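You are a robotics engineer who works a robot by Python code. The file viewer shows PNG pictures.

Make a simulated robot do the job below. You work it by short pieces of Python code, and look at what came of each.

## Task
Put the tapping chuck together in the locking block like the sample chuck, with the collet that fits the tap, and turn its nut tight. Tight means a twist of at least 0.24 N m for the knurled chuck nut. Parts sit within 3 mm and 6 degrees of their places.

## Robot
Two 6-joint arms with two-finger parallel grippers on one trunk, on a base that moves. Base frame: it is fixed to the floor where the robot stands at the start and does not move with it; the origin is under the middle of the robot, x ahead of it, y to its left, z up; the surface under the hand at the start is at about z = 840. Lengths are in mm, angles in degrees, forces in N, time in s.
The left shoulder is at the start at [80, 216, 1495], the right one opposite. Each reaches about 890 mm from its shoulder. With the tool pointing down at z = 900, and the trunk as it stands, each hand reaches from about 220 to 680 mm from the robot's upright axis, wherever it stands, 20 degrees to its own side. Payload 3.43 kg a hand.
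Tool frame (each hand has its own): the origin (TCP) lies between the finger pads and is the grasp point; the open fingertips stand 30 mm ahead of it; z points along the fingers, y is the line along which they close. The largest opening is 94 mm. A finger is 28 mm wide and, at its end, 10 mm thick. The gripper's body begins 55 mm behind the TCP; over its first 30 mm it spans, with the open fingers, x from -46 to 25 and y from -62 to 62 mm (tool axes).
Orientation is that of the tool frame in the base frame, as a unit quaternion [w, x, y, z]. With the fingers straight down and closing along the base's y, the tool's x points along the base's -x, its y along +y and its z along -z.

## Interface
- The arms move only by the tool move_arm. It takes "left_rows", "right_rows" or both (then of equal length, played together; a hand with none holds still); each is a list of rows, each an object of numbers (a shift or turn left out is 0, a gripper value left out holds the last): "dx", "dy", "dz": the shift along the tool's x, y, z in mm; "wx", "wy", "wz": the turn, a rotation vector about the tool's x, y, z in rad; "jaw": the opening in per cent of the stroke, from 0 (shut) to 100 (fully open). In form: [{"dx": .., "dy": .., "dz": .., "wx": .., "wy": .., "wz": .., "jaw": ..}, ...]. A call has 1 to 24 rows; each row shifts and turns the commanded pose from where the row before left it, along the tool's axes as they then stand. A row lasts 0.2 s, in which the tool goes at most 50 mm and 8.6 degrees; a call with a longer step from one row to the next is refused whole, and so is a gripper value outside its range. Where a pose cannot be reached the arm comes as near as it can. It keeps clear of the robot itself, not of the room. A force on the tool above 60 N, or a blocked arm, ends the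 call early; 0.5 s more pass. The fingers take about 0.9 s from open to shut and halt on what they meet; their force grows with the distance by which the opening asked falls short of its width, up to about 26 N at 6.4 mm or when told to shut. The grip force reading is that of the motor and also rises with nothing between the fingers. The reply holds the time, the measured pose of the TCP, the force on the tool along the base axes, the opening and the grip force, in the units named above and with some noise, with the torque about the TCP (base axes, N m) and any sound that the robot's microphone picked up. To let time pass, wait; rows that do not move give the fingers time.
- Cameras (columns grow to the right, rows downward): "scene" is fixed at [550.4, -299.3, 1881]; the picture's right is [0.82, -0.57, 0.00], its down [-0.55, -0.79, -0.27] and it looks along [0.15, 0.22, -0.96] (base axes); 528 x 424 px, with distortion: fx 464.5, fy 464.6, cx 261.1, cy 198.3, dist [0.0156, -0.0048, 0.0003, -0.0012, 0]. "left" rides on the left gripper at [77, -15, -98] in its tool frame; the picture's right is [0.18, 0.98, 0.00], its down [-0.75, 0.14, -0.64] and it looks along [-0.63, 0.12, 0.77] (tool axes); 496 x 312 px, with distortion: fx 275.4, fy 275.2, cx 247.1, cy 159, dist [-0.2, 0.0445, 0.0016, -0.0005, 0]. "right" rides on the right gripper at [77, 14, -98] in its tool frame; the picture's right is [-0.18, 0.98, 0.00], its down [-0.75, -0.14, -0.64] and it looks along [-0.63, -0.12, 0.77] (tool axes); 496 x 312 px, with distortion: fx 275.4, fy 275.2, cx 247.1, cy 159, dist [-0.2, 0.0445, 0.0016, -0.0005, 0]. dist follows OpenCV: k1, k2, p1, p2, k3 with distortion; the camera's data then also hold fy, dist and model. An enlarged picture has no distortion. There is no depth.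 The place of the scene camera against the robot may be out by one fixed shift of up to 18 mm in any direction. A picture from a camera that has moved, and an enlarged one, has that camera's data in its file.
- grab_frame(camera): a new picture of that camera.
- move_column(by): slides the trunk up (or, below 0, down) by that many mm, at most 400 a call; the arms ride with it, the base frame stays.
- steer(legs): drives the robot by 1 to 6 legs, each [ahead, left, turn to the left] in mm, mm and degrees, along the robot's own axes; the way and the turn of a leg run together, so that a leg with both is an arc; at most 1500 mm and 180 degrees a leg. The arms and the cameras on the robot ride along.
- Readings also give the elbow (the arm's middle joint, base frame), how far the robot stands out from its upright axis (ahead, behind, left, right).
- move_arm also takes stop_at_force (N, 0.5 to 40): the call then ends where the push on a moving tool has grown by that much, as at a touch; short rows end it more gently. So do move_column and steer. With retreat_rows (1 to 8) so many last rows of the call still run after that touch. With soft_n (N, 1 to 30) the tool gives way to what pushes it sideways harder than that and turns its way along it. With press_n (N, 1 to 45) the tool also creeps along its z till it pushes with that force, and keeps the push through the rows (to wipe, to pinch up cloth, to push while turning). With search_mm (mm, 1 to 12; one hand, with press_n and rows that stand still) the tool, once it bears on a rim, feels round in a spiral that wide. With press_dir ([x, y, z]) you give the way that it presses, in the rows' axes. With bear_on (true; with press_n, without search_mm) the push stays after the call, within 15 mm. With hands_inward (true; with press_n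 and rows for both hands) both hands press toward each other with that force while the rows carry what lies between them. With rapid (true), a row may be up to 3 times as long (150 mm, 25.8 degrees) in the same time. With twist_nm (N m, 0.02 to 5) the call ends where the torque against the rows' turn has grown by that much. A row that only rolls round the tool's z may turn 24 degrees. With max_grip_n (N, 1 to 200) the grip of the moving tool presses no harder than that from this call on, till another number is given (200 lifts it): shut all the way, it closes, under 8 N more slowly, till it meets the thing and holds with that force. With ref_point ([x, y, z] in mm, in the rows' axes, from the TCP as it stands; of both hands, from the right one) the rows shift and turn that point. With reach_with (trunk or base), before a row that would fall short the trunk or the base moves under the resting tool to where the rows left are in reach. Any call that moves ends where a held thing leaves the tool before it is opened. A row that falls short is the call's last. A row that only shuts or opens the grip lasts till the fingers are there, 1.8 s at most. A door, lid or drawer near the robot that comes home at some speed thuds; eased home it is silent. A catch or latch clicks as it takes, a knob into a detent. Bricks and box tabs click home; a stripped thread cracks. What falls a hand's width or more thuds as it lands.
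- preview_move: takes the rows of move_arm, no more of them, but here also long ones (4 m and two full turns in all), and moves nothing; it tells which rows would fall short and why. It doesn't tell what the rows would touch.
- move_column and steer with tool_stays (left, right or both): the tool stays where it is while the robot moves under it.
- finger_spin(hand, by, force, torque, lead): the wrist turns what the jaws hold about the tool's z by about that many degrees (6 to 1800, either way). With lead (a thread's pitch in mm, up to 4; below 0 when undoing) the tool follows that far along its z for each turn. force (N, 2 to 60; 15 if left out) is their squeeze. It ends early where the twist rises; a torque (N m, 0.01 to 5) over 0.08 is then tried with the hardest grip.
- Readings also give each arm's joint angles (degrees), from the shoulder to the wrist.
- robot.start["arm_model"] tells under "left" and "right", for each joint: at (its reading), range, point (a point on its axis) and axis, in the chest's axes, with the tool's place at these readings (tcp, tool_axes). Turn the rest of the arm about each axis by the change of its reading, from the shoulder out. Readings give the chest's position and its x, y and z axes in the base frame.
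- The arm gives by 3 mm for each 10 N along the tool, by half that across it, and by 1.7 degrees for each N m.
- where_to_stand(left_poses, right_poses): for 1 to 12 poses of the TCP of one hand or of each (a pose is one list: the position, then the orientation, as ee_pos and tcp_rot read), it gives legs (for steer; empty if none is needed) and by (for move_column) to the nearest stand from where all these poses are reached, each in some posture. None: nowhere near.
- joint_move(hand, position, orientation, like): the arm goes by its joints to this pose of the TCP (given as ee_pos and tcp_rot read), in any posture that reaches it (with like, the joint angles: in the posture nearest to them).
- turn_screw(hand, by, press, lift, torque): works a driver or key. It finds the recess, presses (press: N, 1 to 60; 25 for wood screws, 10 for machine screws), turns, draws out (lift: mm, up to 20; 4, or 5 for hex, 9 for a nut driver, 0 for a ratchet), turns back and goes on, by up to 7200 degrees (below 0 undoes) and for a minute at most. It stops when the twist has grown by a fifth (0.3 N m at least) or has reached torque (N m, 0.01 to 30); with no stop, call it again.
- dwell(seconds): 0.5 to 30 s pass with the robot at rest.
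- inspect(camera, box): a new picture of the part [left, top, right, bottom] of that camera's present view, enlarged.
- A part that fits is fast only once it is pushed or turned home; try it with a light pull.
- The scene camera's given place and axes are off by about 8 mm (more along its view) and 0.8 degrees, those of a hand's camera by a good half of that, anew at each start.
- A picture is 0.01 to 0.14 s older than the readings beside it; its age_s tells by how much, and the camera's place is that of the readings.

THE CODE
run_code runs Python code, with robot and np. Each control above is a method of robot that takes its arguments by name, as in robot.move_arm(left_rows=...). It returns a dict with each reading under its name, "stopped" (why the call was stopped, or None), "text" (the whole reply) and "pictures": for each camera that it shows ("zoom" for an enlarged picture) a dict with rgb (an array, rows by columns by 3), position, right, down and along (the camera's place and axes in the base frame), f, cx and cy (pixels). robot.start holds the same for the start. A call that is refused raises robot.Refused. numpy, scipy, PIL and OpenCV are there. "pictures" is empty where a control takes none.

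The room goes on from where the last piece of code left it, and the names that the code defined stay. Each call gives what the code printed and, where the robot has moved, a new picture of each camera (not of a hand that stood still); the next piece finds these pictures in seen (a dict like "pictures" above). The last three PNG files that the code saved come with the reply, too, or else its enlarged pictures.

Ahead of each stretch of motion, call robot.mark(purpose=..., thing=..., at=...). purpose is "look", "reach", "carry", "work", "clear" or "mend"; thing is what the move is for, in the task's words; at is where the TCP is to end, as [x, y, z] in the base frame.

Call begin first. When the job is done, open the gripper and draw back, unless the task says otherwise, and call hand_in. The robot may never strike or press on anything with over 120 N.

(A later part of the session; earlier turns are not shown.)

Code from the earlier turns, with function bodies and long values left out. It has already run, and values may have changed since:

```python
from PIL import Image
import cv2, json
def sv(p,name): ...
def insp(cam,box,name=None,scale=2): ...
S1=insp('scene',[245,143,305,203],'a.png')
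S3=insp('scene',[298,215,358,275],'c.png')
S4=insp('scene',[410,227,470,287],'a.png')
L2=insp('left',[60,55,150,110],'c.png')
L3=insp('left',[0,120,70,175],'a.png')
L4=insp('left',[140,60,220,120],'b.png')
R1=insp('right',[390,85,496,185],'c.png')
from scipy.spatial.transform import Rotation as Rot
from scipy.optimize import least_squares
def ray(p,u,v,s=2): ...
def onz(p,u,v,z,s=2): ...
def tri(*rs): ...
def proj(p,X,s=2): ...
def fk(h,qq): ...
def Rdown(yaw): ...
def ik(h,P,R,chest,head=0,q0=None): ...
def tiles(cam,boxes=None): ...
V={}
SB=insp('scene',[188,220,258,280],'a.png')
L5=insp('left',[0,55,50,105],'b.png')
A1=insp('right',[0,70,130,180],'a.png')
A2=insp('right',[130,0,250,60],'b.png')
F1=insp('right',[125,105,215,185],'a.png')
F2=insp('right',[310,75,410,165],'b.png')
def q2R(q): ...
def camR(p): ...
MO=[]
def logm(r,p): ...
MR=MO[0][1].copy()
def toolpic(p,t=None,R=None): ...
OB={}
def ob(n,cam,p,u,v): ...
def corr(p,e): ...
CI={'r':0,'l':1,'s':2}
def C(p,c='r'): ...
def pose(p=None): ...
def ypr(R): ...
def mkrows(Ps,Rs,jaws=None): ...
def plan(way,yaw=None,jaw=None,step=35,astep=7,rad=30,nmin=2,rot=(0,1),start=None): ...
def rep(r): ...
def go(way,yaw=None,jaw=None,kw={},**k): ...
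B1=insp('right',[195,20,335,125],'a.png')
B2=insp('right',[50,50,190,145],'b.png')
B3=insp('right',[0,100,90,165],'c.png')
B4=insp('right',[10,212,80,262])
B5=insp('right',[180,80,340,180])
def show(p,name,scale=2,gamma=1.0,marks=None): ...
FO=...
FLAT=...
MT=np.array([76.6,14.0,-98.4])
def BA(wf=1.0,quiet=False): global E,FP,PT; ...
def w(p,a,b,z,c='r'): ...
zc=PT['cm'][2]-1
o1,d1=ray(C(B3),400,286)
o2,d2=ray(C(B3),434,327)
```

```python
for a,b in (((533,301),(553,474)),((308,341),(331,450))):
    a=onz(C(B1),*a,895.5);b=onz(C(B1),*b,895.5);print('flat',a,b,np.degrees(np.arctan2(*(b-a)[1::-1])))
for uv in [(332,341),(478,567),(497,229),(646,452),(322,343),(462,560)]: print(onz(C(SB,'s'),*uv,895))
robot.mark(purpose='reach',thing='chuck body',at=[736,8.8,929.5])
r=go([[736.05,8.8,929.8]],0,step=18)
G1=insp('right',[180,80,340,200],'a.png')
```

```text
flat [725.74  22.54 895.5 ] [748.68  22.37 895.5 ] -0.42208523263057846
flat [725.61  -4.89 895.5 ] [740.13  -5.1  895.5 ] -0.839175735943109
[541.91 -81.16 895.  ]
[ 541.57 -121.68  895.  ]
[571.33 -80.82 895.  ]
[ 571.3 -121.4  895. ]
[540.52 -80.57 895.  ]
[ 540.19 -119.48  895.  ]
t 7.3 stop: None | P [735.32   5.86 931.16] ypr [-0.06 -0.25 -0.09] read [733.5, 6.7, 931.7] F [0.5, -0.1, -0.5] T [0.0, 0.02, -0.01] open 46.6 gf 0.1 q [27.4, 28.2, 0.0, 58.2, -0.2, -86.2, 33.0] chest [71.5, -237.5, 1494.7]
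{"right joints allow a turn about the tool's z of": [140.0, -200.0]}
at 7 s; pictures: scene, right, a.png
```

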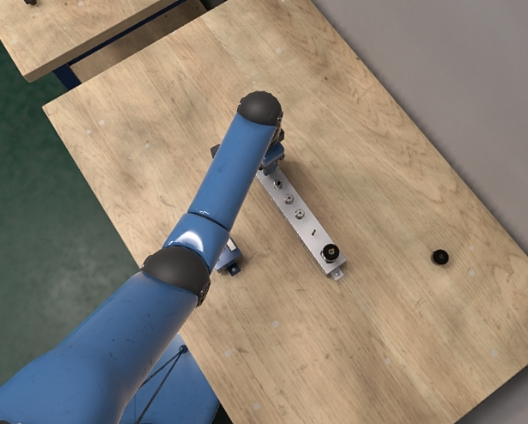

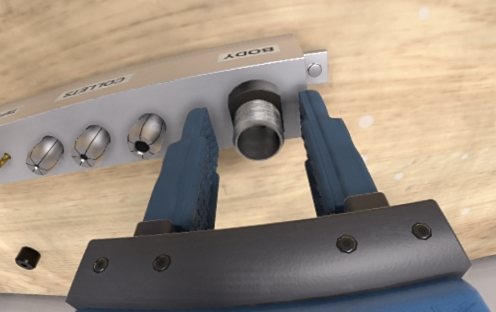

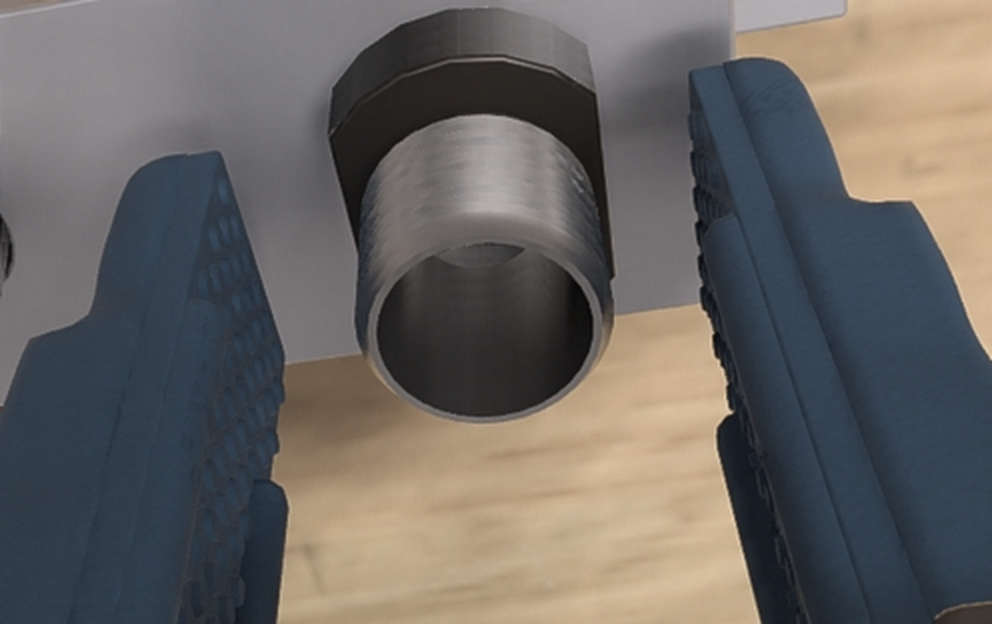

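```python
G2=insp('right',[200,25,340,165],'a.png')
G3=insp('right',[15,90,175,190],'b.png')
for n in ['rk_bn','rk_e1','rk_e2','body','rk_bn0','lab_b1','lab_b2']: print(n,proj(C(G2),PT[n]))
for n in ['cs','cm','cb']: print(n,proj(C(G3),PT[n]))
print(G2['f'],G3['f'],pose(G2)[0],pose(G1)[0])
```

```text
rk_bn [654.05 162.22]
rk_e1 [751.28 129.63]
rk_e2 [749.4  268.52]
body [460.04 529.76]
rk_bn0 [600.79  52.58]
lab_b1 [536.71 106.43]
lab_b2 [549.13 139.63]
cs [210.95 463.88]
cm [518.33 416.47]
cb [844.64 367.15]
566.1 664.9 [735.32   5.86 931.16] [735.32   5.86 931.16]
at 7 s; pictures: a.png, b.png
```

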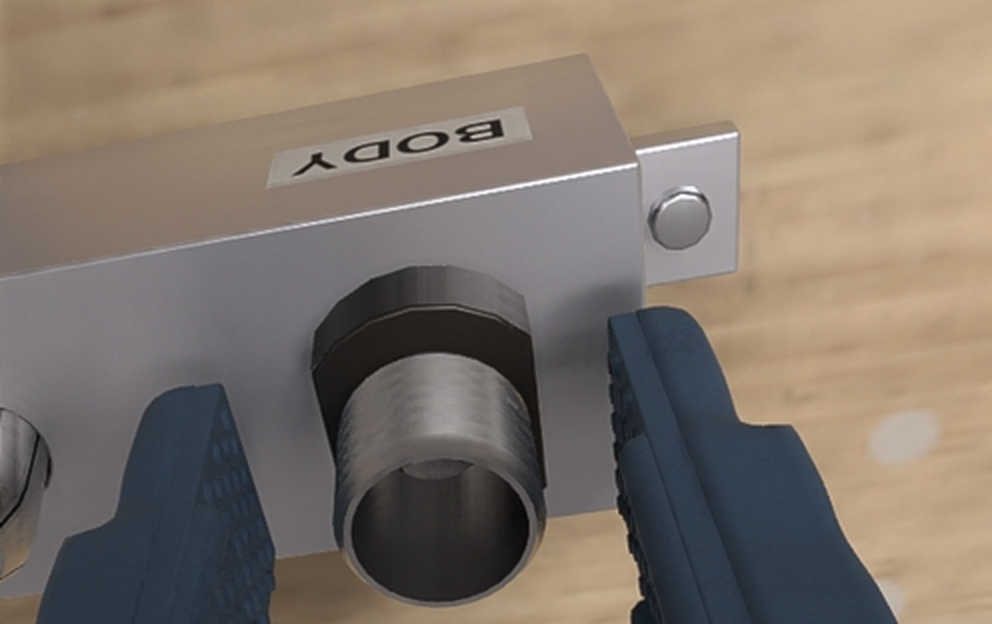

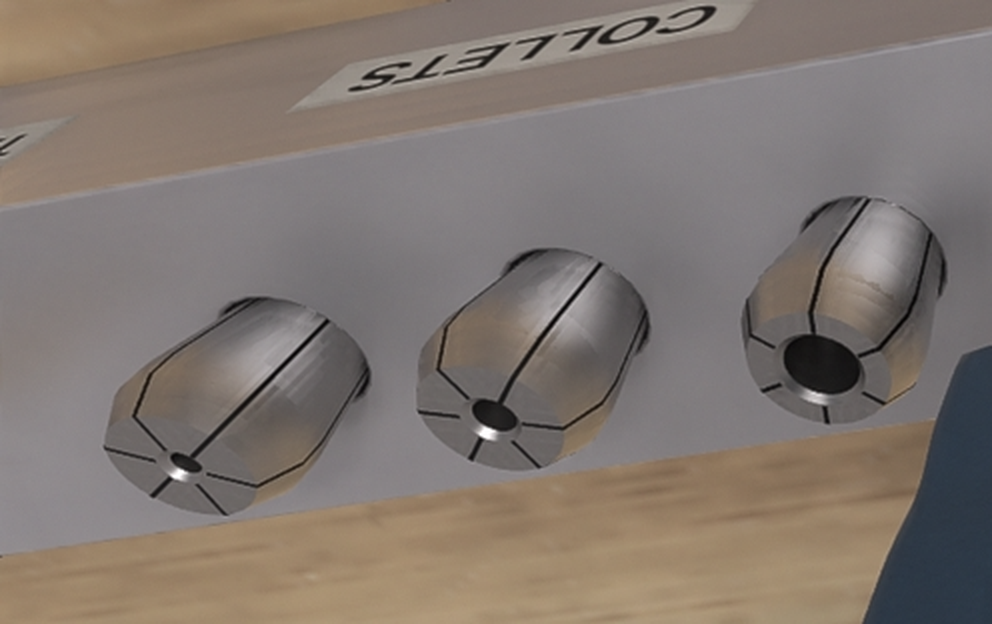

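```python
for n,uv in dict(rk_bn=(639,164),rk_e1=(739,132),rk_e2=(737,271),body=(440,529),rk_bn0=(587,54),lab_b1=(522,107),lab_b2=(534,140)).items(): ob(n,'r',G2,*uv)
for n,uv in dict(cs=(182,466),cm=(491,420),cb=(819,370)).items(): ob(n,'r',G3,*uv)
ob('spot2','r',G2,904,437);ob('spot2','r',B1,961,468);FLAT[3].append('spot2')
FO+= [(G1,220,151,1,-1,46.6),(G1,286,358,-1,-1,46.6),(G1,689,70,1,1,46.6)]
def vk(p): return tuple(np.round(p['position'],1))
VP={}
def tpose(p,dv=None):
    P,R=pose(p); dv=VP.get(vk(p),np.zeros(6)) if dv is None else dv
    return P+dv[:3],Rot.from_rotvec(np.radians(dv[3:])).as_matrix()@R
def CR(p,e=None,dv=None):
    e=E[0] if e is None else e
    P,R=tpose(p,dv); R2=R@MR@Rot.from_rotvec(np.radians(e[3:])).as_matrix()
    return dict(f=p['f'],cx=p['cx'],cy=p['cy'],rgb=p['rgb'],position=P+R@(MT+MR@e[:3]),right=R2[:,0],down=R2[:,1],along=R2[:,2])
def C(p,c='r'): return CR(p) if c=='r' else corr(p,E[CI[c]])
def CT(p): return corr(toolpic(p),E[0])
SV=np.array([.8,.8,.8,.12,.12,.12])
def BA(wf=1.0,quiet=False):
    global E,PT,FP
    names=[n for n in OB if len(OB[n])>1]
    views=list(dict.fromkeys(vk(p) for n in names for c,p,u,v in OB[n] if c=='r')); nv=len(views)
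    X0=np.array([tri(*[ray(C(p,c),u,v) for c,p,u,v in OB[n]])[0] for n in names])
    def res(x,lab=False):
        e=x[:18].reshape(3,6); fp=x[18:21]; dv=x[21:21+6*nv].reshape(-1,6); X=x[21+6*nv:].reshape(-1,3); out=[];L=[];cache={}
        for n,Xi in zip(names,X):
            for c,p,u,v in OB[n]:
                if id(p) not in cache: cache[id(p)]=CR(p,e[0],dv[views.index(vk(p))]) if c=='r' else corr(p,e[CI[c]])
                pc=cache[id(p)]; dist=(Xi-pc['position'])@pc['along']
                rr=(proj(pc,Xi)-[u,v])*dist/(2*p['f']); out+=list(rr/(0.12+dist/6000)); L.append((n,c,rr))
        for p,u,v,sx,sy,op in FO:
            pc=corr(toolpic(p),e[0]); rr=(proj(pc,[sx*fp[0],sy*(op/2+fp[1]),fp[2]])-[u,v])*150/(2*p['f']); out+=list(wf*rr/0.15); L.append(('ft','r',rr))
        for g in FLAT:
            z=np.array([X[names.index(n)][2] for n in g]); out+=list((z-z.mean())/0.2)
        out+=list((fp-[13.5,0.3,30])/[3,1,0.5])+list((dv/SV).ravel())
        out+=list(e[0]/[4,4,5,.45,.45,.45])+list(e[1]/[4,4,5,.45,.45,.45])+list(e[2]/[14,14,18,.8,.8,.8])
        return L if lab else np.array(out)
    s=least_squares(res,np.r_[E.ravel(),FP,np.array([VP.get(v,np.zeros(6)) for v in views]).ravel(),X0.ravel()],max_nfev=12)
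    E=s.x[:18].reshape(3,6); FP=s.x[18:21]; VP.update(zip(views,s.x[21:21+6*nv].reshape(-1,6))); PT=dict(zip(names,s.x[21+6*nv:].reshape(-1,3)))
    print(E,FP,s.cost)
    for v in views: print(np.array(v),VP[v])
    L=res(s.x,True)
    for n in names+['ft']:
        if not quiet or n in quiet: print(n,PT.get(n),[(c,round(float(np.linalg.norm(rr)),2)) for m,c,rr in L if m==n])
BA()
for p in (B1,G2):
    P,R=tpose(p); print(P,ypr(R),'body in tool',R.T@(PT['body']-P))
```

```text
[[ -5.11  -2.5    0.43  -0.06   0.22   0.16]
 [  3.11  -4.29  -6.25  -0.33   0.1   -0.43]
 [-11.6   16.05  19.3    0.86  -0.66   0.13]] [13.62  0.79 29.96] 48.56758516835338
[ 362.8 -293.5 1098.7] [-0.14  0.12 -0.05 -0.03  0.07  0.03]
[ 659.3   21.5 1072.3] [-0.35 -1.28  0.88  0.   -0.11 -0.1 ]
[ 658.3   20.1 1029.2] [ 0.63  0.91 -0.3   0.04  0.06  0.01]
[ 506.9  -68.2 1098.2] [ 0.17  0.19 -0.5   0.   -0.04  0.08]
rk_bn [709.72  37.29 887.71] [('s', 0.31), ('l', 0.25), ('r', 0.14), ('r', 0.26), ('r', 0.12)]
rk_bf [760.89  36.81 887.7 ] [('s', 0.23), ('l', 0.49), ('r', 0.38)]
rk_sn [ 707.65 -271.01  887.91] [('s', 0.23), ('l', 0.11)]
rk_bn0 [709.38  37.45 840.99] [('l', 0.16), ('r', 0.29), ('r', 0.05), ('r', 0.08)]
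body [734.56   7.69 922.3 ] [('s', 0.43), ('l', 0.12), ('r', 0.22), ('r', 0.19), ('r', 0.25)]
cb [734.47 -57.25 910.19] [('s', 0.15), ('l', 0.09), ('r', 0.06), ('r', 0.19), ('r', 0.12)]
cm [734.23 -97.15 910.13] [('s', 0.15), ('l', 0.1), ('r', 0.06), ('r', 0.11), ('r', 0.12)]
cs [ 734.02 -137.1   910.11] [('s', 0.11), ('l', 0.03), ('r', 0.11), ('r', 0.06), ('r', 0.11), ('r', 0.07)]
taph [ 733.75 -186.94  887.83] [('s', 0.15), ('l', 0.09), ('r', 0.05)]
tapt [ 733.65 -186.69  927.38] [('s', 0.29), ('l', 0.24), ('r', 0.12)]
nut [ 935.01 -379.7   864.79] [('s', 0.21), ('l', 0.27), ('r', 0.19)]
b_nr [ 523.03 -135.73  891.28] [('s', 0.1), ('r', 0.05)]
b_nl [523.3  -66.6  891.33] [('s', 0.05), ('r', 0.01)]
b_fl [586.79 -66.82 891.36] [('s', 0.25), ('r', 0.03), ('r', 0.09)]
b_h [ 554.7  -101.07  891.35] [('s', 0.07), ('r', 0.02)]
b_bolt [555.19 -54.33 851.92] [('s', 0.06), ('r', 0.02)]
lab_c1 [ 707.8  -126.77  861.37] [('l', 0.03), ('r', 0.02)]
lab_c2 [707.33 -67.38 862.63] [('l', 0.26), ('r', 0.19)]
lab_c3 [707.76 -66.94 875.54] [('l', 0.18), ('r', 0.13)]
lab_b1 [708.96  25.59 861.15] [('l', 0.11), ('r', 0.04), ('r', 0.08), ('r', 0.02)]
lab_b2 [709.14  25.85 874.68] [('l', 0.14), ('r', 0.39), ('r', 0.1), ('r', 0.09)]
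rk_e1 [723.86  59.32 845.43] [('r', 0.07), ('l', 0.12), ('s', 0.16), ('r', 0.08)]
rk_e2 [747.13  59.31 845.41] [('r', 0.06), ('l', 0.08), ('s', 0.22), ('r', 0.06)]
spot1 [1011.22 -404.19  840.84] [('r', 0.22), ('l', 0.23), ('s', 0.08)]
spot2 [789.74  92.2  840.9 ] [('r', 0.1), ('r', 0.1)]
ft None [('r', 0.05), ('r', 0.14), ('r', 0.06), ('r', 0.19), ('r', 0.02), ('r', 0.09), ('r', 0.06), ('r', 0.04), ('r', 0.22), ('r', 0.06)]
[735.18   6.54 974.45] [-0.15  0.09  0.23] body in tool [ 0.53  0.94 52.16]
[735.95   6.77 930.86] [-0.06 -0.19 -0.06] body in tool [1.42 0.93 8.56]
at 7 s; pictures: none, as the robot has not moved
```

```python
def rel(d,dyaw=0,jaw=None,n=2,extra=0,**kw):
    P,R=pose(); R=Rdown(ypr(R)[0])
    Ps=[P+np.array(d,float)*i/n for i in range(n+1)]; Rs=[Rot.from_euler('z',dyaw*i/n,degrees=True).as_matrix()@R for i in range(n+1)]
    rows=mkrows(Ps,Rs,jaw)+[({'jaw':float(jaw)} if jaw is not None else {'dz':0.0})]*extra
    r=robot.move_arm(right_rows=rows,**kw); rep(r); return r
robot.mark(purpose='reach',thing='chuck body',at=[734.7,7.7,930.3])
r=rel([-1.2,0.9,-0.5],jaw=0,n=1,extra=2)
H1=insp('right',[180,80,340,200],'a.png')
H2=insp('right',[200,25,340,165],'b.png')
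H3=insp('right',[15,90,175,190],'c.png')
```

```text
t 8.5 stop: None | P [734.19   7.06 930.2 ] ypr [-0.02 -0.29 -0.06] read [732.9, 7.8, 930.9] F [0.4, -0.4, 0.2] T [-0.02, 0.0, -0.02] open 24.1 gf 25.6 q [27.2, 28.2, 0.0, 58.2, -0.3, -86.2, 33.2] chest [71.5, -237.6, 1494.7]
{'left_mean force': [-0.14, 0.07, 0.08], 'right_mean force': [-0.32, -0.17, 0.41], "right joints allow a turn about the tool's z of": [130.0, -200.0]}
at 9 s; pictures: scene, right, a.png, b.png, c.png
```

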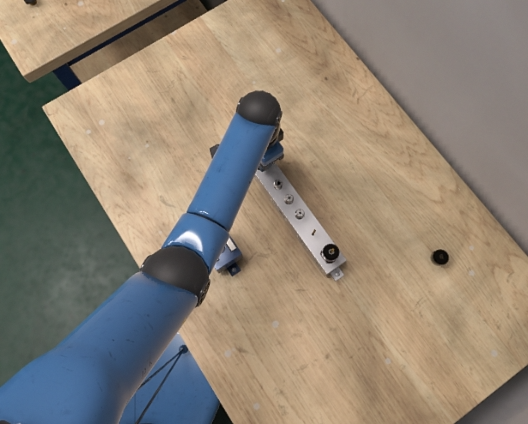

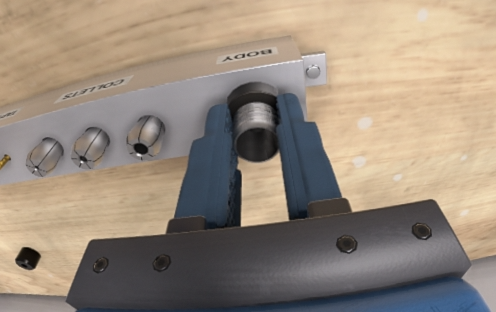

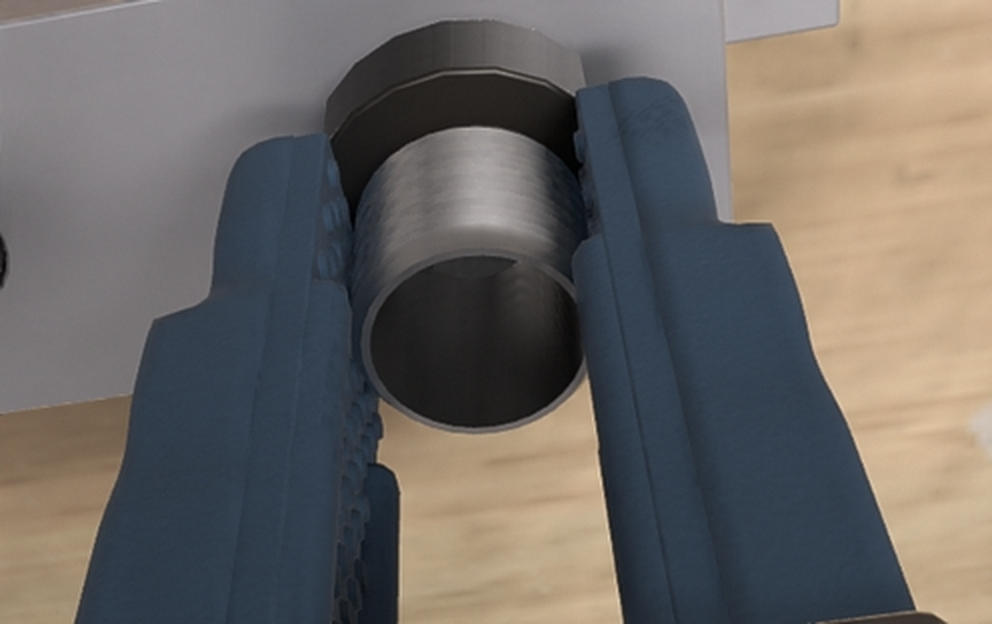

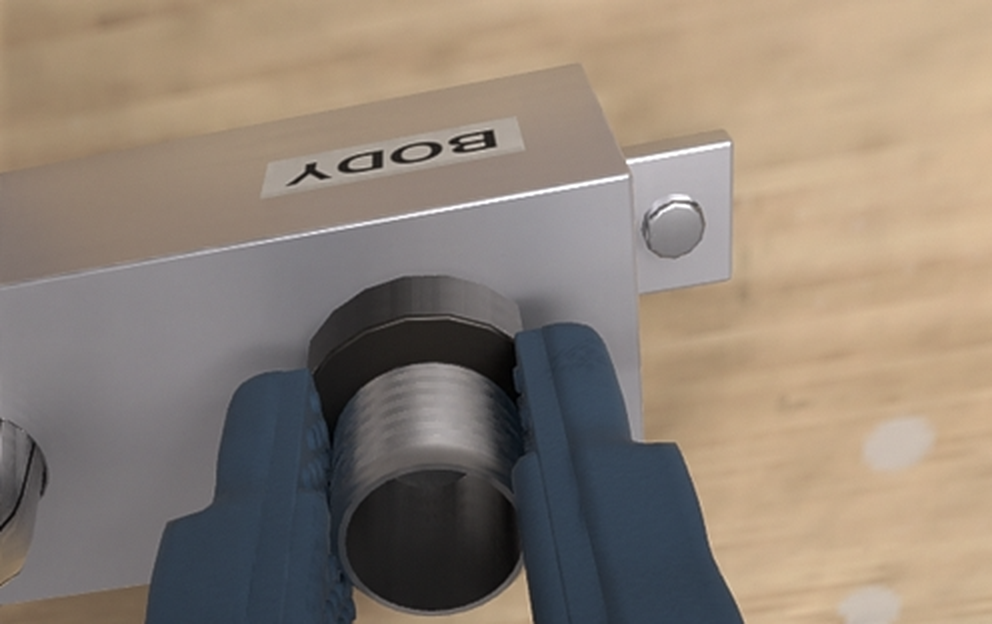

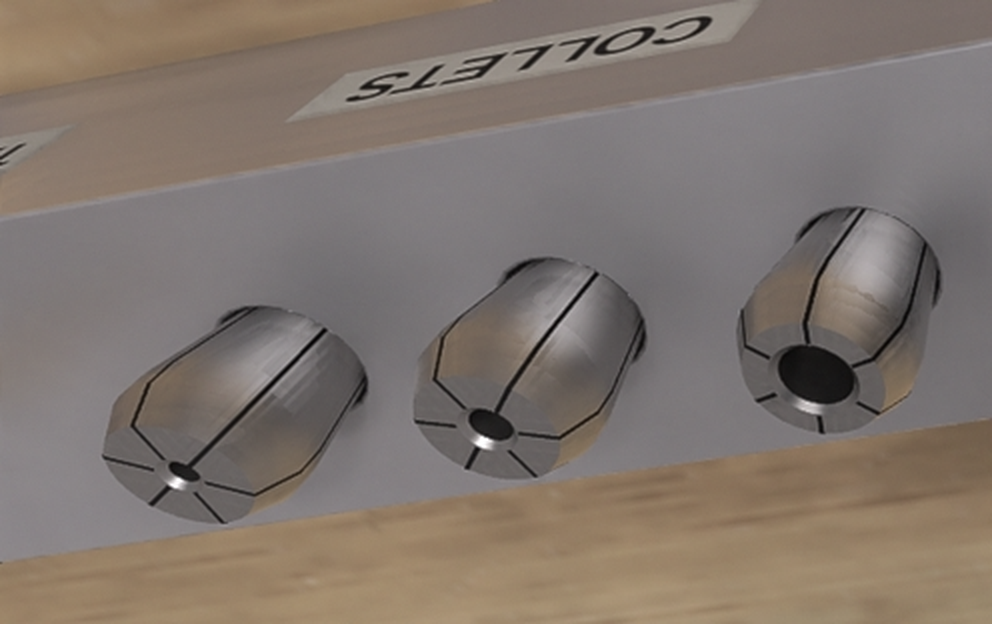

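```python
P,R=pose()
way=[[P[0],P[1],1008],[554.7,-101.1,998]]
rows=plan(way,90.2,None,rad=22,rot=(0.2,1),astep=8.2,start=(P,Rdown(0))); print(len(rows),robot.preview_move(right_rows=rows)['text'])
robot.mark(purpose='carry',thing='chuck body',at=[554.7,-101.1,934])
r=robot.move_arm(right_rows=rows); rep(r)
I1=insp('right',[180,80,340,200],'a.png')
I2=insp('right',[160,0,340,115],'b.png')
```

```text
19 every row is in reach
t 12.8 stop: None | P [ 553.91 -101.94  997.21] ypr [90.12 -0.15 -0.1 ] read [554.9, -99.7, 997.6] F [0.0, -0.4, -1.1] T [0.01, -0.01, 0.0] open 24.1 gf 26.3 q [25.7, -6.2, 0.0, 116.0, -0.2, -109.7, -55.4] chest [71.7, -237.4, 1494.7]
{"right joints allow a turn about the tool's z of": [220.0, -110.0]}
at 13 s; pictures: scene, right, a.png, b.png
```

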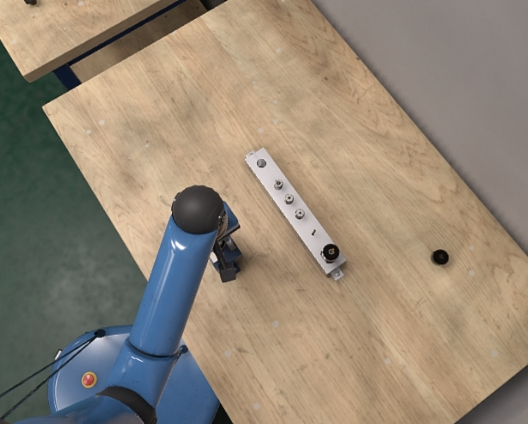

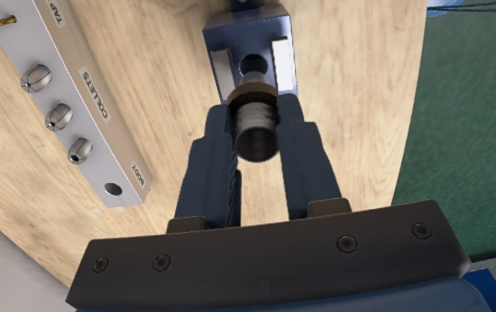

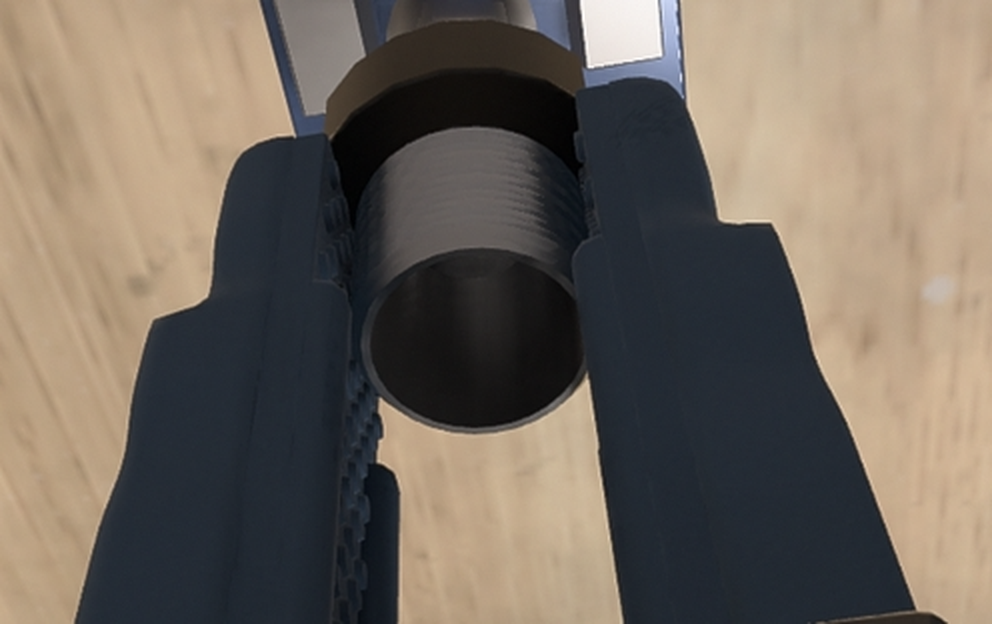

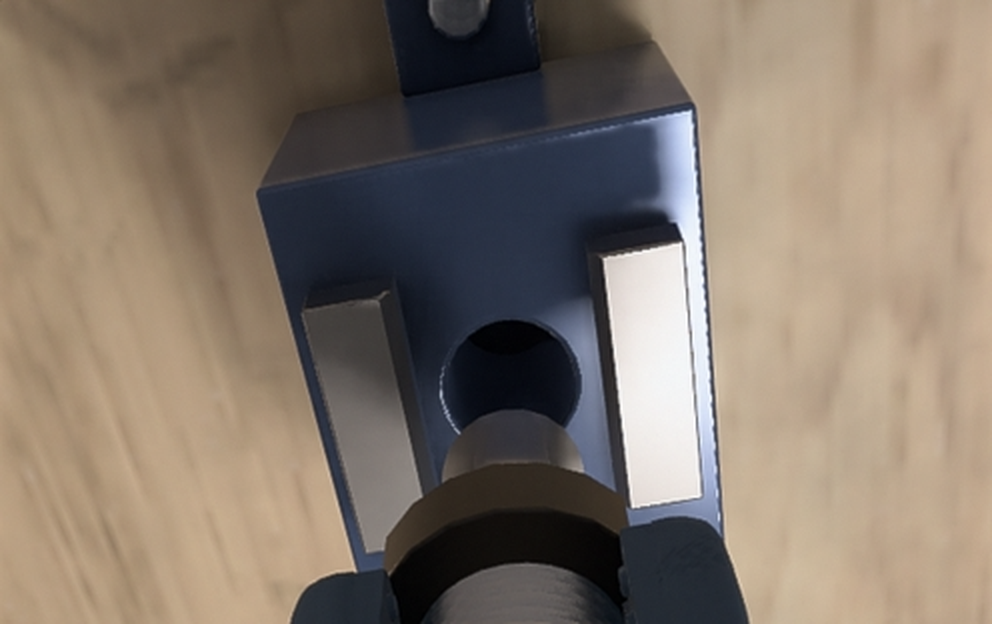

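```python
I3=insp('right',[0,50,150,175],'a.png')
I4=insp('right',[70,140,170,220],'b.png')
I5=insp('right',[195,0,310,110]); show(I5,'c.png',gamma=.7)
```

```text
at 13 s; pictures: a.png, b.png, c.png
```

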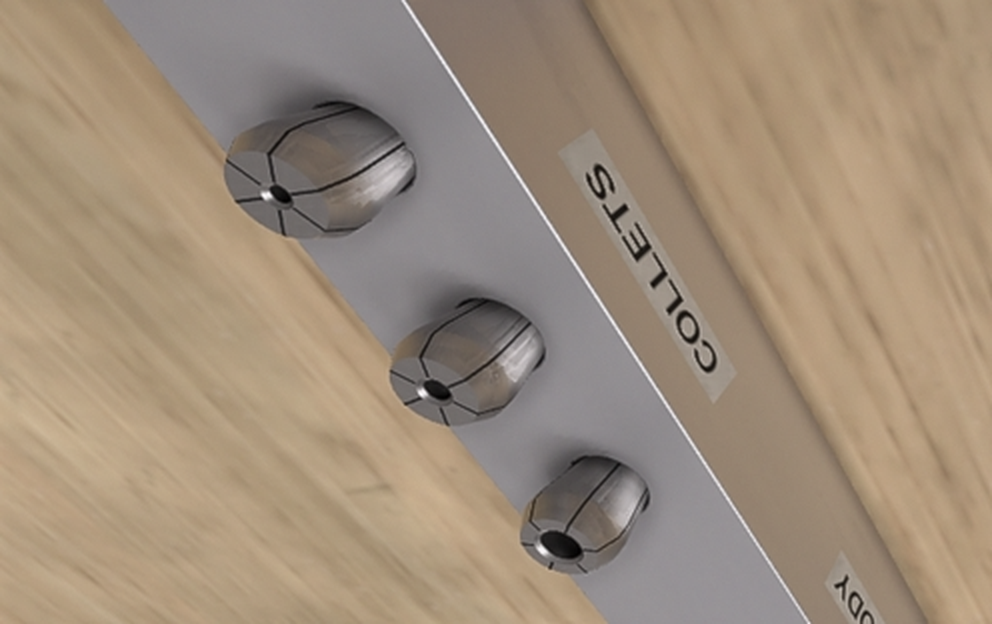

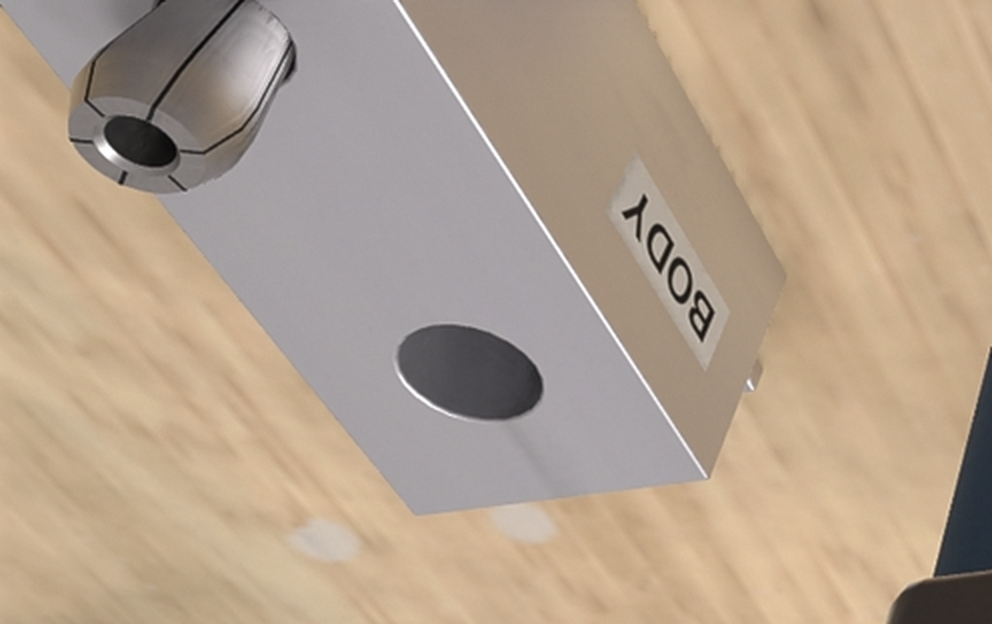

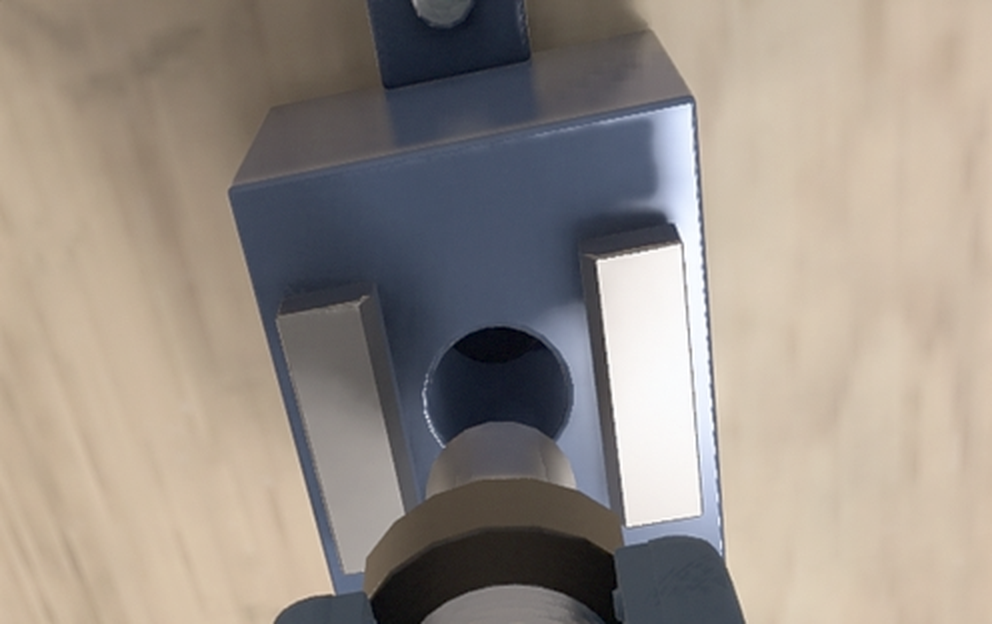

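```python
for n,uv in dict(rk_bn=(632,174),rk_e1=(733,141),rk_e2=(731,279),rk_bn0=(579,63),lab_b1=(515,117),lab_b2=(527,150),spot2=(898,444)).items(): ob(n,'r',H2,*uv)
for n,uv in dict(cs=(180,475),cm=(488,429),cb=(815,379)).items(): ob(n,'r',H3,*uv)
FO+= [(H1,327,134,1,-1,24.1),(H1,576,90,1,1,24.1)]
for n,uv in dict(cs=(276,195),cm=(434,391),cb=(559,546),lab_c1=(592,127),lab_c2=(737,374),lab_c3=(716,403)).items(): ob(n,'r',I3,*uv)
for n,uv in dict(rk_bn=(708,479),rk_bf=(416,515),rk_bn0=(788,273),lab_b1=(731,309),lab_b2=(706,372)).items(): ob(n,'r',I4,*uv)
for n,uv in dict(b_nr=(696,104),b_fr=(256,191),j1a=(603,257),j1b=(682,242),j1c=(702,496),j1d=(632,508),j2b=(304,313),j2a=(380,299),j2c=(367,552),b_nr0=(654,40)).items(): ob(n,'r',I2,*uv)
for n,uv in dict(b_fr=(795,475),j1c=(254,386),j1d=(321,344),j1a=(462,560),j1b=(396,605),j2d=(505,222),j2c=(568,181),j2b=(712,395),j2a=(647,439),b_nr0=(474,757)).items(): ob(n,'s',SB,*uv)
for n,uv in dict(j1b=(539,318),j1c=(797,281),j1d=(766,335),j1a=(520,368),b_nr0=(265,146)).items(): ob(n,'r',R1,*uv)
for n,uv in dict(j2d=(328,155),j2c=(249,253)).items(): ob(n,'r',A2,*uv)
FLAT[2].append('b_fr');FLAT[3].append('b_nr0');FLAT.append(['j1a','j1b','j1c','j1d','j2a','j2b','j2c','j2d'])
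BA()
def circ(pc,uvs,z):
    X=np.array([onz(pc,*uv,z)[:2] for uv in uvs])
    s=least_squares(lambda x:np.linalg.norm(X-x[:2],axis=1)-x[2],np.r_[X.mean(0),10]); return s.x,np.abs(s.fun).max()
hole=[(440,388),(581,382),(508,319),(456,344),(560,335),(457,432),(568,424)]
hc,e_=circ(C(I2),hole,PT['b_h'][2]);print('hole',hc,e_)
Ph,Rh=tpose(H2); bz=(Rh.T@(PT['body']-Ph)); print('grasp',Ph,ypr(Rh),bz)
rim=[(371,345),(475,428),(470,255),(400,283),(400,402),(550,402),(560,285)]
print('rim in tool',circ(CT(I1),rim,bz[2]))
P,R=tpose(I2); print(P,ypr(R),'hole in tool',R.T@(np.r_[hc[:2],PT['b_h'][2]]-P),R.T@(PT['b_h']-P))
for zz in (65,70,75,80,85): print(zz,circ(CT(I2),[(462,433),(476,419),(496,410),(520,409),(545,415),(563,429)],zz))
print('rack hole',circ(C(I4),[(395,360),(450,323),(544,386),(490,422),(420,400),(515,346)],PT['rk_bn'][2]))
```

```text
[[-4.96 -2.37  0.64  0.    0.17  0.14]
 [ 3.08 -3.92 -6.51 -0.23  0.08 -0.45]
 [-9.72 14.4  16.6   0.72 -0.74  0.16]] [13.58  0.76 29.96] 85.60836824724241
[ 362.8 -293.5 1098.7] [-0.33 -0.28 -0.14 -0.02  0.06  0.04]
[ 659.3   21.5 1072.3] [-0.46 -1.64  0.76 -0.01 -0.09 -0.07]
[ 658.3   20.1 1029.2] [ 0.43  0.51 -0.6   0.02  0.06  0.03]
[ 657.1   21.2 1028.2] [0.43 0.32 0.19 0.01 0.09 0.02]
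[ 539.8 -178.4 1095.7] [ 0.75  1.58  0.41  0.1  -0.03 -0.07]
[ 506.9  -68.2 1098.2] [-0.52 -0.56 -0.61  0.01 -0.05  0.08]
rk_bn [709.72  36.94 886.97] [('s', 0.33), ('l', 0.29), ('r', 0.33), ('r', 0.24), ('r', 0.09), ('r', 0.15), ('r', 0.23)]
rk_bf [760.88  36.45 887.17] [('s', 0.05), ('l', 0.5), ('r', 0.43), ('r', 0.16)]
rk_sn [ 707.71 -272.36  887.29] [('s', 0.26), ('l', 0.12)]
rk_bn0 [709.35  36.93 839.84] [('l', 0.18), ('r', 0.5), ('r', 0.08), ('r', 0.12), ('r', 0.23), ('r', 0.55)]
body [734.75   7.27 921.46] [('s', 0.47), ('l', 0.17), ('r', 0.31), ('r', 0.21), ('r', 0.25)]
cb [734.73 -57.98 909.26] [('s', 0.25), ('l', 0.09), ('r', 0.06), ('r', 0.2), ('r', 0.12), ('r', 0.03), ('r', 0.07)]
cm [734.5  -98.06 909.24] [('s', 0.24), ('l', 0.13), ('r', 0.06), ('r', 0.12), ('r', 0.11), ('r', 0.04), ('r', 0.08)]
cs [ 734.26 -138.13  909.27] [('s', 0.24), ('l', 0.04), ('r', 0.13), ('r', 0.08), ('r', 0.09), ('r', 0.05), ('r', 0.06), ('r', 0.02)]
taph [ 733.86 -187.98  887.17] [('s', 0.12), ('l', 0.1), ('r', 0.06)]
tapt [ 733.84 -187.73  926.81] [('s', 0.35), ('l', 0.25), ('r', 0.11)]
nut [ 935.72 -381.37  863.85] [('s', 0.23), ('l', 0.27), ('r', 0.2)]
b_nr [ 522.46 -136.53  891.2 ] [('s', 0.12), ('r', 0.07), ('r', 0.1)]
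b_nl [522.9  -67.42 891.15] [('s', 0.22), ('r', 0.05)]
b_fl [586.28 -67.63 891.1 ] [('s', 0.04), ('r', 0.05), ('r', 0.04)]
b_h [ 554.26 -101.88  891.17] [('s', 0.08), ('r', 0.02)]
b_bolt [554.59 -55.14 851.62] [('s', 0.05), ('r', 0.01)]
lab_c1 [ 707.96 -127.86  860.27] [('l', 0.06), ('r', 0.03), ('r', 0.02)]
lab_c2 [707.38 -68.16 861.81] [('l', 0.2), ('r', 0.28), ('r', 0.16)]
lab_c3 [707.79 -67.75 874.43] [('l', 0.28), ('r', 0.07), ('r', 0.19)]
lab_b1 [708.91  25.14 860.24] [('l', 0.14), ('r', 0.08), ('r', 0.06), ('r', 0.05), ('r', 0.07), ('r', 0.19)]
lab_b2 [709.07  25.45 873.95] [('l', 0.12), ('r', 0.47), ('r', 0.06), ('r', 0.06), ('r', 0.09), ('r', 0.3)]
rk_e1 [723.84  58.98 844.55] [('r', 0.05), ('l', 0.16), ('s', 0.2), ('r', 0.05), ('r', 0.11)]
rk_e2 [747.15  58.93 844.51] [('r', 0.06), ('l', 0.1), ('s', 0.21), ('r', 0.05), ('r', 0.05)]
spot1 [1012.11 -405.96  839.7 ] [('r', 0.22), ('l', 0.23), ('s', 0.06)]
spot2 [789.95  91.98 839.75] [('r', 0.1), ('r', 0.1), ('r', 0.06)]
b_fr [ 585.73 -136.97  891.17] [('r', 0.05), ('s', 0.18)]
j1a [ 537.78 -121.28  900.4 ] [('r', 0.24), ('s', 0.22), ('r', 0.27)]
j1b [ 526.75 -121.59  900.45] [('r', 0.14), ('s', 0.38), ('r', 0.21)]
j1c [526.77 -82.28 900.49] [('r', 0.1), ('s', 0.08), ('r', 0.07)]
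j1d [537.99 -82.25 900.43] [('r', 0.11), ('s', 0.43), ('r', 0.19)]
j2b [ 581.78 -121.79  900.46] [('r', 0.03), ('s', 0.09)]
j2a [ 570.38 -121.71  900.47] [('r', 0.07), ('s', 0.23)]
j2c [582.03 -82.55 900.45] [('r', 0.08), ('s', 0.28), ('r', 0.12)]
b_nr0 [ 522.93 -136.66  839.72] [('r', 0.12), ('s', 0.04), ('r', 0.14)]
j2d [570.93 -82.76 900.48] [('s', 0.16), ('r', 0.05)]
ft None [('r', 0.08), ('r', 0.13), ('r', 0.04), ('r', 0.22), ('r', 0.02), ('r', 0.09), ('r', 0.07), ('r', 0.04), ('r', 0.22), ('r', 0.08), ('r', 0.15), ('r', 0.02)]
hole [ 554.47 -101.59   11.13] 0.22215118832823855
grasp [734.62   7.39 930.4 ] [-0.   -0.2  -0.05] [-0.09 -0.11  8.94]
rim in tool (array([-0.37, -0.13, 10.28]), np.float64(0.13441212026192062))
[ 554.66 -100.36  997.62] [90.04 -0.18 -0.  ] hole in tool [  1.23   0.53 106.45] [  1.51   0.74 106.45]
65 (array([6.17, 0.81, 8.57]), np.float64(0.10853838438406349))
70 (array([3.92, 0.55, 8.84]), np.float64(0.11190111135743841))
75 (array([1.67, 0.28, 9.1 ]), np.float64(0.1152638326555504))
80 (array([-0.59,  0.01,  9.37]), np.float64(0.11862655483448847))
85 (array([-2.84, -0.25,  9.63]), np.float64(0.12198926463731752))
rack hole (array([735.55,   7.48,  11.  ]), np.float64(0.21690828906762327))
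at 13 s; pictures: none, as the robot has not moved
```

```python
robot.mark(purpose='carry',thing='chuck body',at=[554.2,-102,934.5])
rows=[{'dx':0.8,'dy':0.35,'dz':8},{'dx':0.85,'dy':0.3,'dz':10}]+[{'dz':10}]*4+[{'dz':3},{'dz':2},{'dz':1},{'dz':1},{'dz':1}]
r=robot.move_arm(right_rows=rows,stop_at_force=6); rep(r)
J1=insp('right',[180,80,340,200],'a.png')
J2=insp('right',[160,10,350,130]); show(J2,'b.png',gamma=.7)
```

```text
t 16.8 stop: stopped in row 11 (right hand): the force on the tool changed by as much as was asked; the commanded pose now lies on the row's line, as far along as the tool got | P [ 554.78 -102.18  935.19] ypr [89.94 -0.17 -0.04] read [553.7, -101.7, 935.2] F [1.0, -0.8, -0.9] T [0.0, -0.04, -0.04] open 24.1 gf 26.2 q [25.9, -7.6, 0.0, 106.0, -0.2, -98.3, -55.6] chest [71.7, -237.5, 1494.6]
{"right joints allow a turn about the tool's z of": [220.0, -110.0], 'stopped in row 11 (right hand)': "the force on the tool changed by as much as was asked; the commanded pose now lies on the row's line, as far along as the tool got"}
at 17 s; pictures: scene, right, a.png, b.png
```

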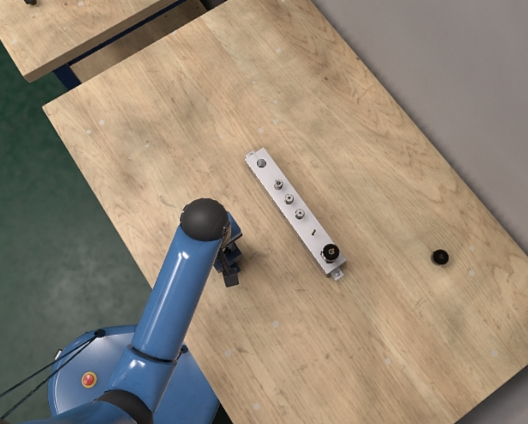

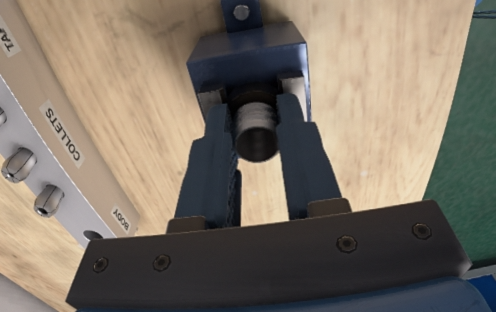

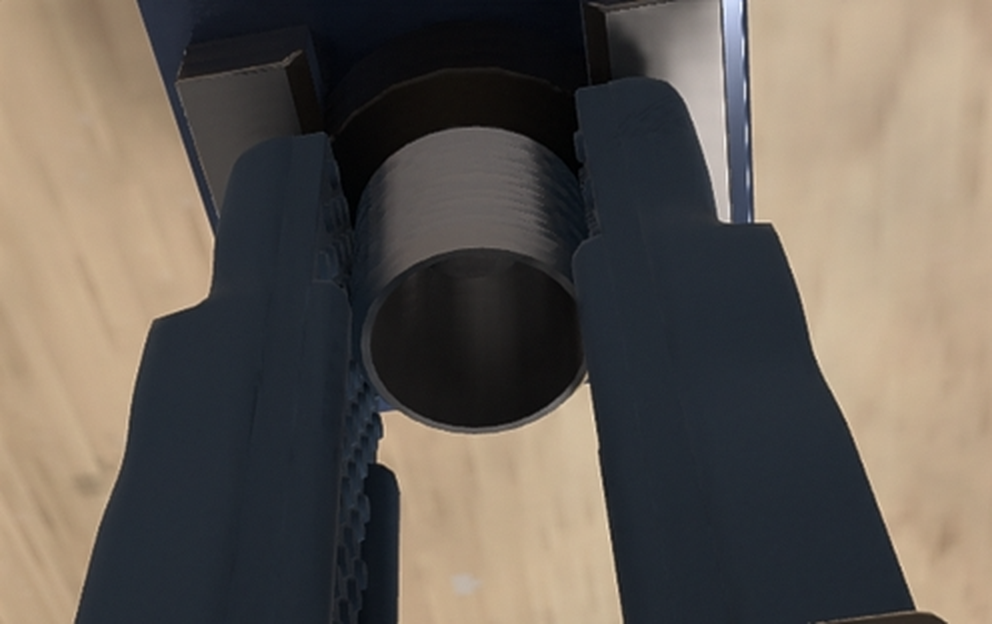

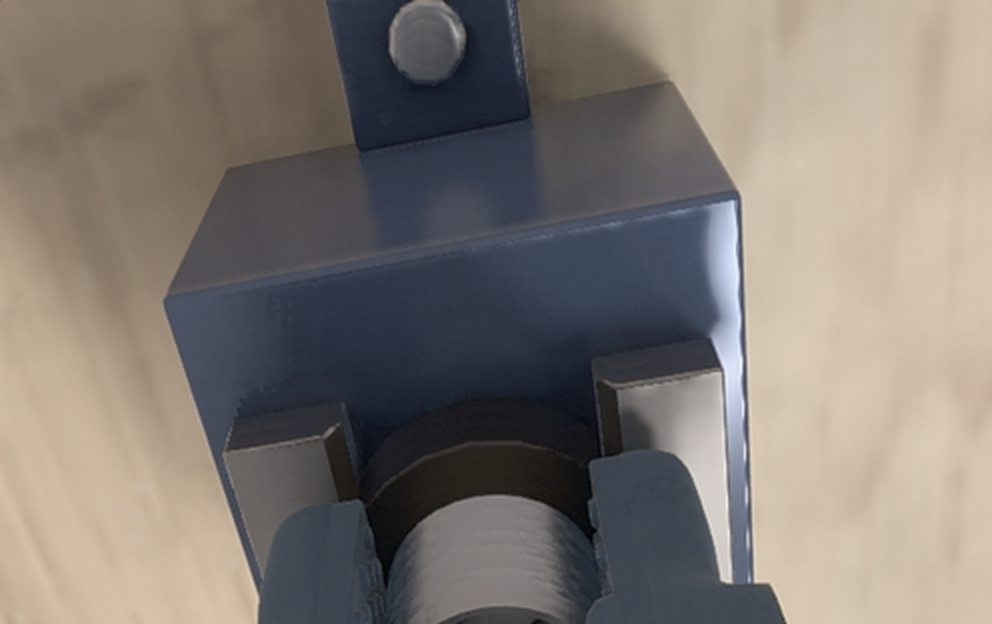

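```python
for n,uv in dict(b_nr=(741,193),b_fr=(163,302),j1a=(615,389),j1b=(722,371),j2b=(224,453),j2a=(323,438),b_nr0=(668,81),b_fr0=(228,168),b_bolt2=(427,48)).items(): ob(n,'r',J2,*uv)
ob('b_fr0','r',I2,296,113);ob('b_fr0','s',SB,811,528);ob('b_bolt2','s',SB,681,699);FLAT[3].append('b_fr0')
J3=insp('right',[0,90,150,240],'a.png')
def prof(pc,c,edge,uvs):
    e=onz(pc,*edge,c[2])-c; r0=np.linalg.norm(e); e/=r0; n=np.cross(e,[0,0,1]); out=[(r0,0)]
    for uv in uvs:
        o,d=ray(pc,*uv); X=o+d*((c-o)@n)/(d@n); out.append(((X-c)@e,X[2]-c[2]))
    return np.array(out).round(2).tolist()
print(prof(C(G3),PT['cs'],(136,415),[(151,374),(200,335),(245,303)]))
print(prof(C(G3),PT['cs'],(257,487),[(303,465),(330,435)]))
print(prof(C(G3),PT['cm'],(438,371),[(445,332),(490,285)]))
print(prof(C(G3),PT['cm'],(562,429),[(603,406),(640,325)]))
print(prof(C(B3),PT['cs'],(721,249),[(735,202),(790,163)]))
print(prof(C(B3),PT['cs'],(864,350),[(917,327),(945,285)]))
print('sample nut top',tri(ray(C(S3,'s'),575,517),ray(C(L5,'l'),132,359)))
for z in (885,888,890,892,895,897): print(z,circ(C(B1),[(384,436),(400,457),(432,467),(465,457),(489,430)],z))
```

```text
[[7.93, 0.0], [10.18, -4.74], [9.75, -12.96], [8.98, -20.81]]
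[[7.83, 0.0], [10.08, -5.01], [10.09, -10.7]]
[[7.63, 0.0], [9.71, -4.74], [9.38, -14.62]]
[[7.66, 0.0], [10.22, -4.8], [8.3, -20.65]]
[[7.93, 0.0], [10.17, -4.55], [9.44, -13.15]]
[[8.01, 0.0], [10.24, -5.23], [9.56, -12.35]]
sample nut top (array([ 733.44, -243.21,  934.11]), array([0.05, 0.05]))
885 (array([742.33,   6.56,   7.62]), np.float64(0.1372950976113252))
888 (array([740.95,   6.71,   7.5 ]), np.float64(0.1350795662381694))
890 (array([740.02,   6.8 ,   7.41]), np.float64(0.13360254543754113))
892 (array([739.1 ,   6.9 ,   7.33]), np.float64(0.1321255247844837))
895 (array([737.71,   7.04,   7.21]), np.float64(0.1299099936549366))
897 (array([736.79,   7.13,   7.13]), np.float64(0.12843297260290854))
at 17 s; pictures: a.png
```

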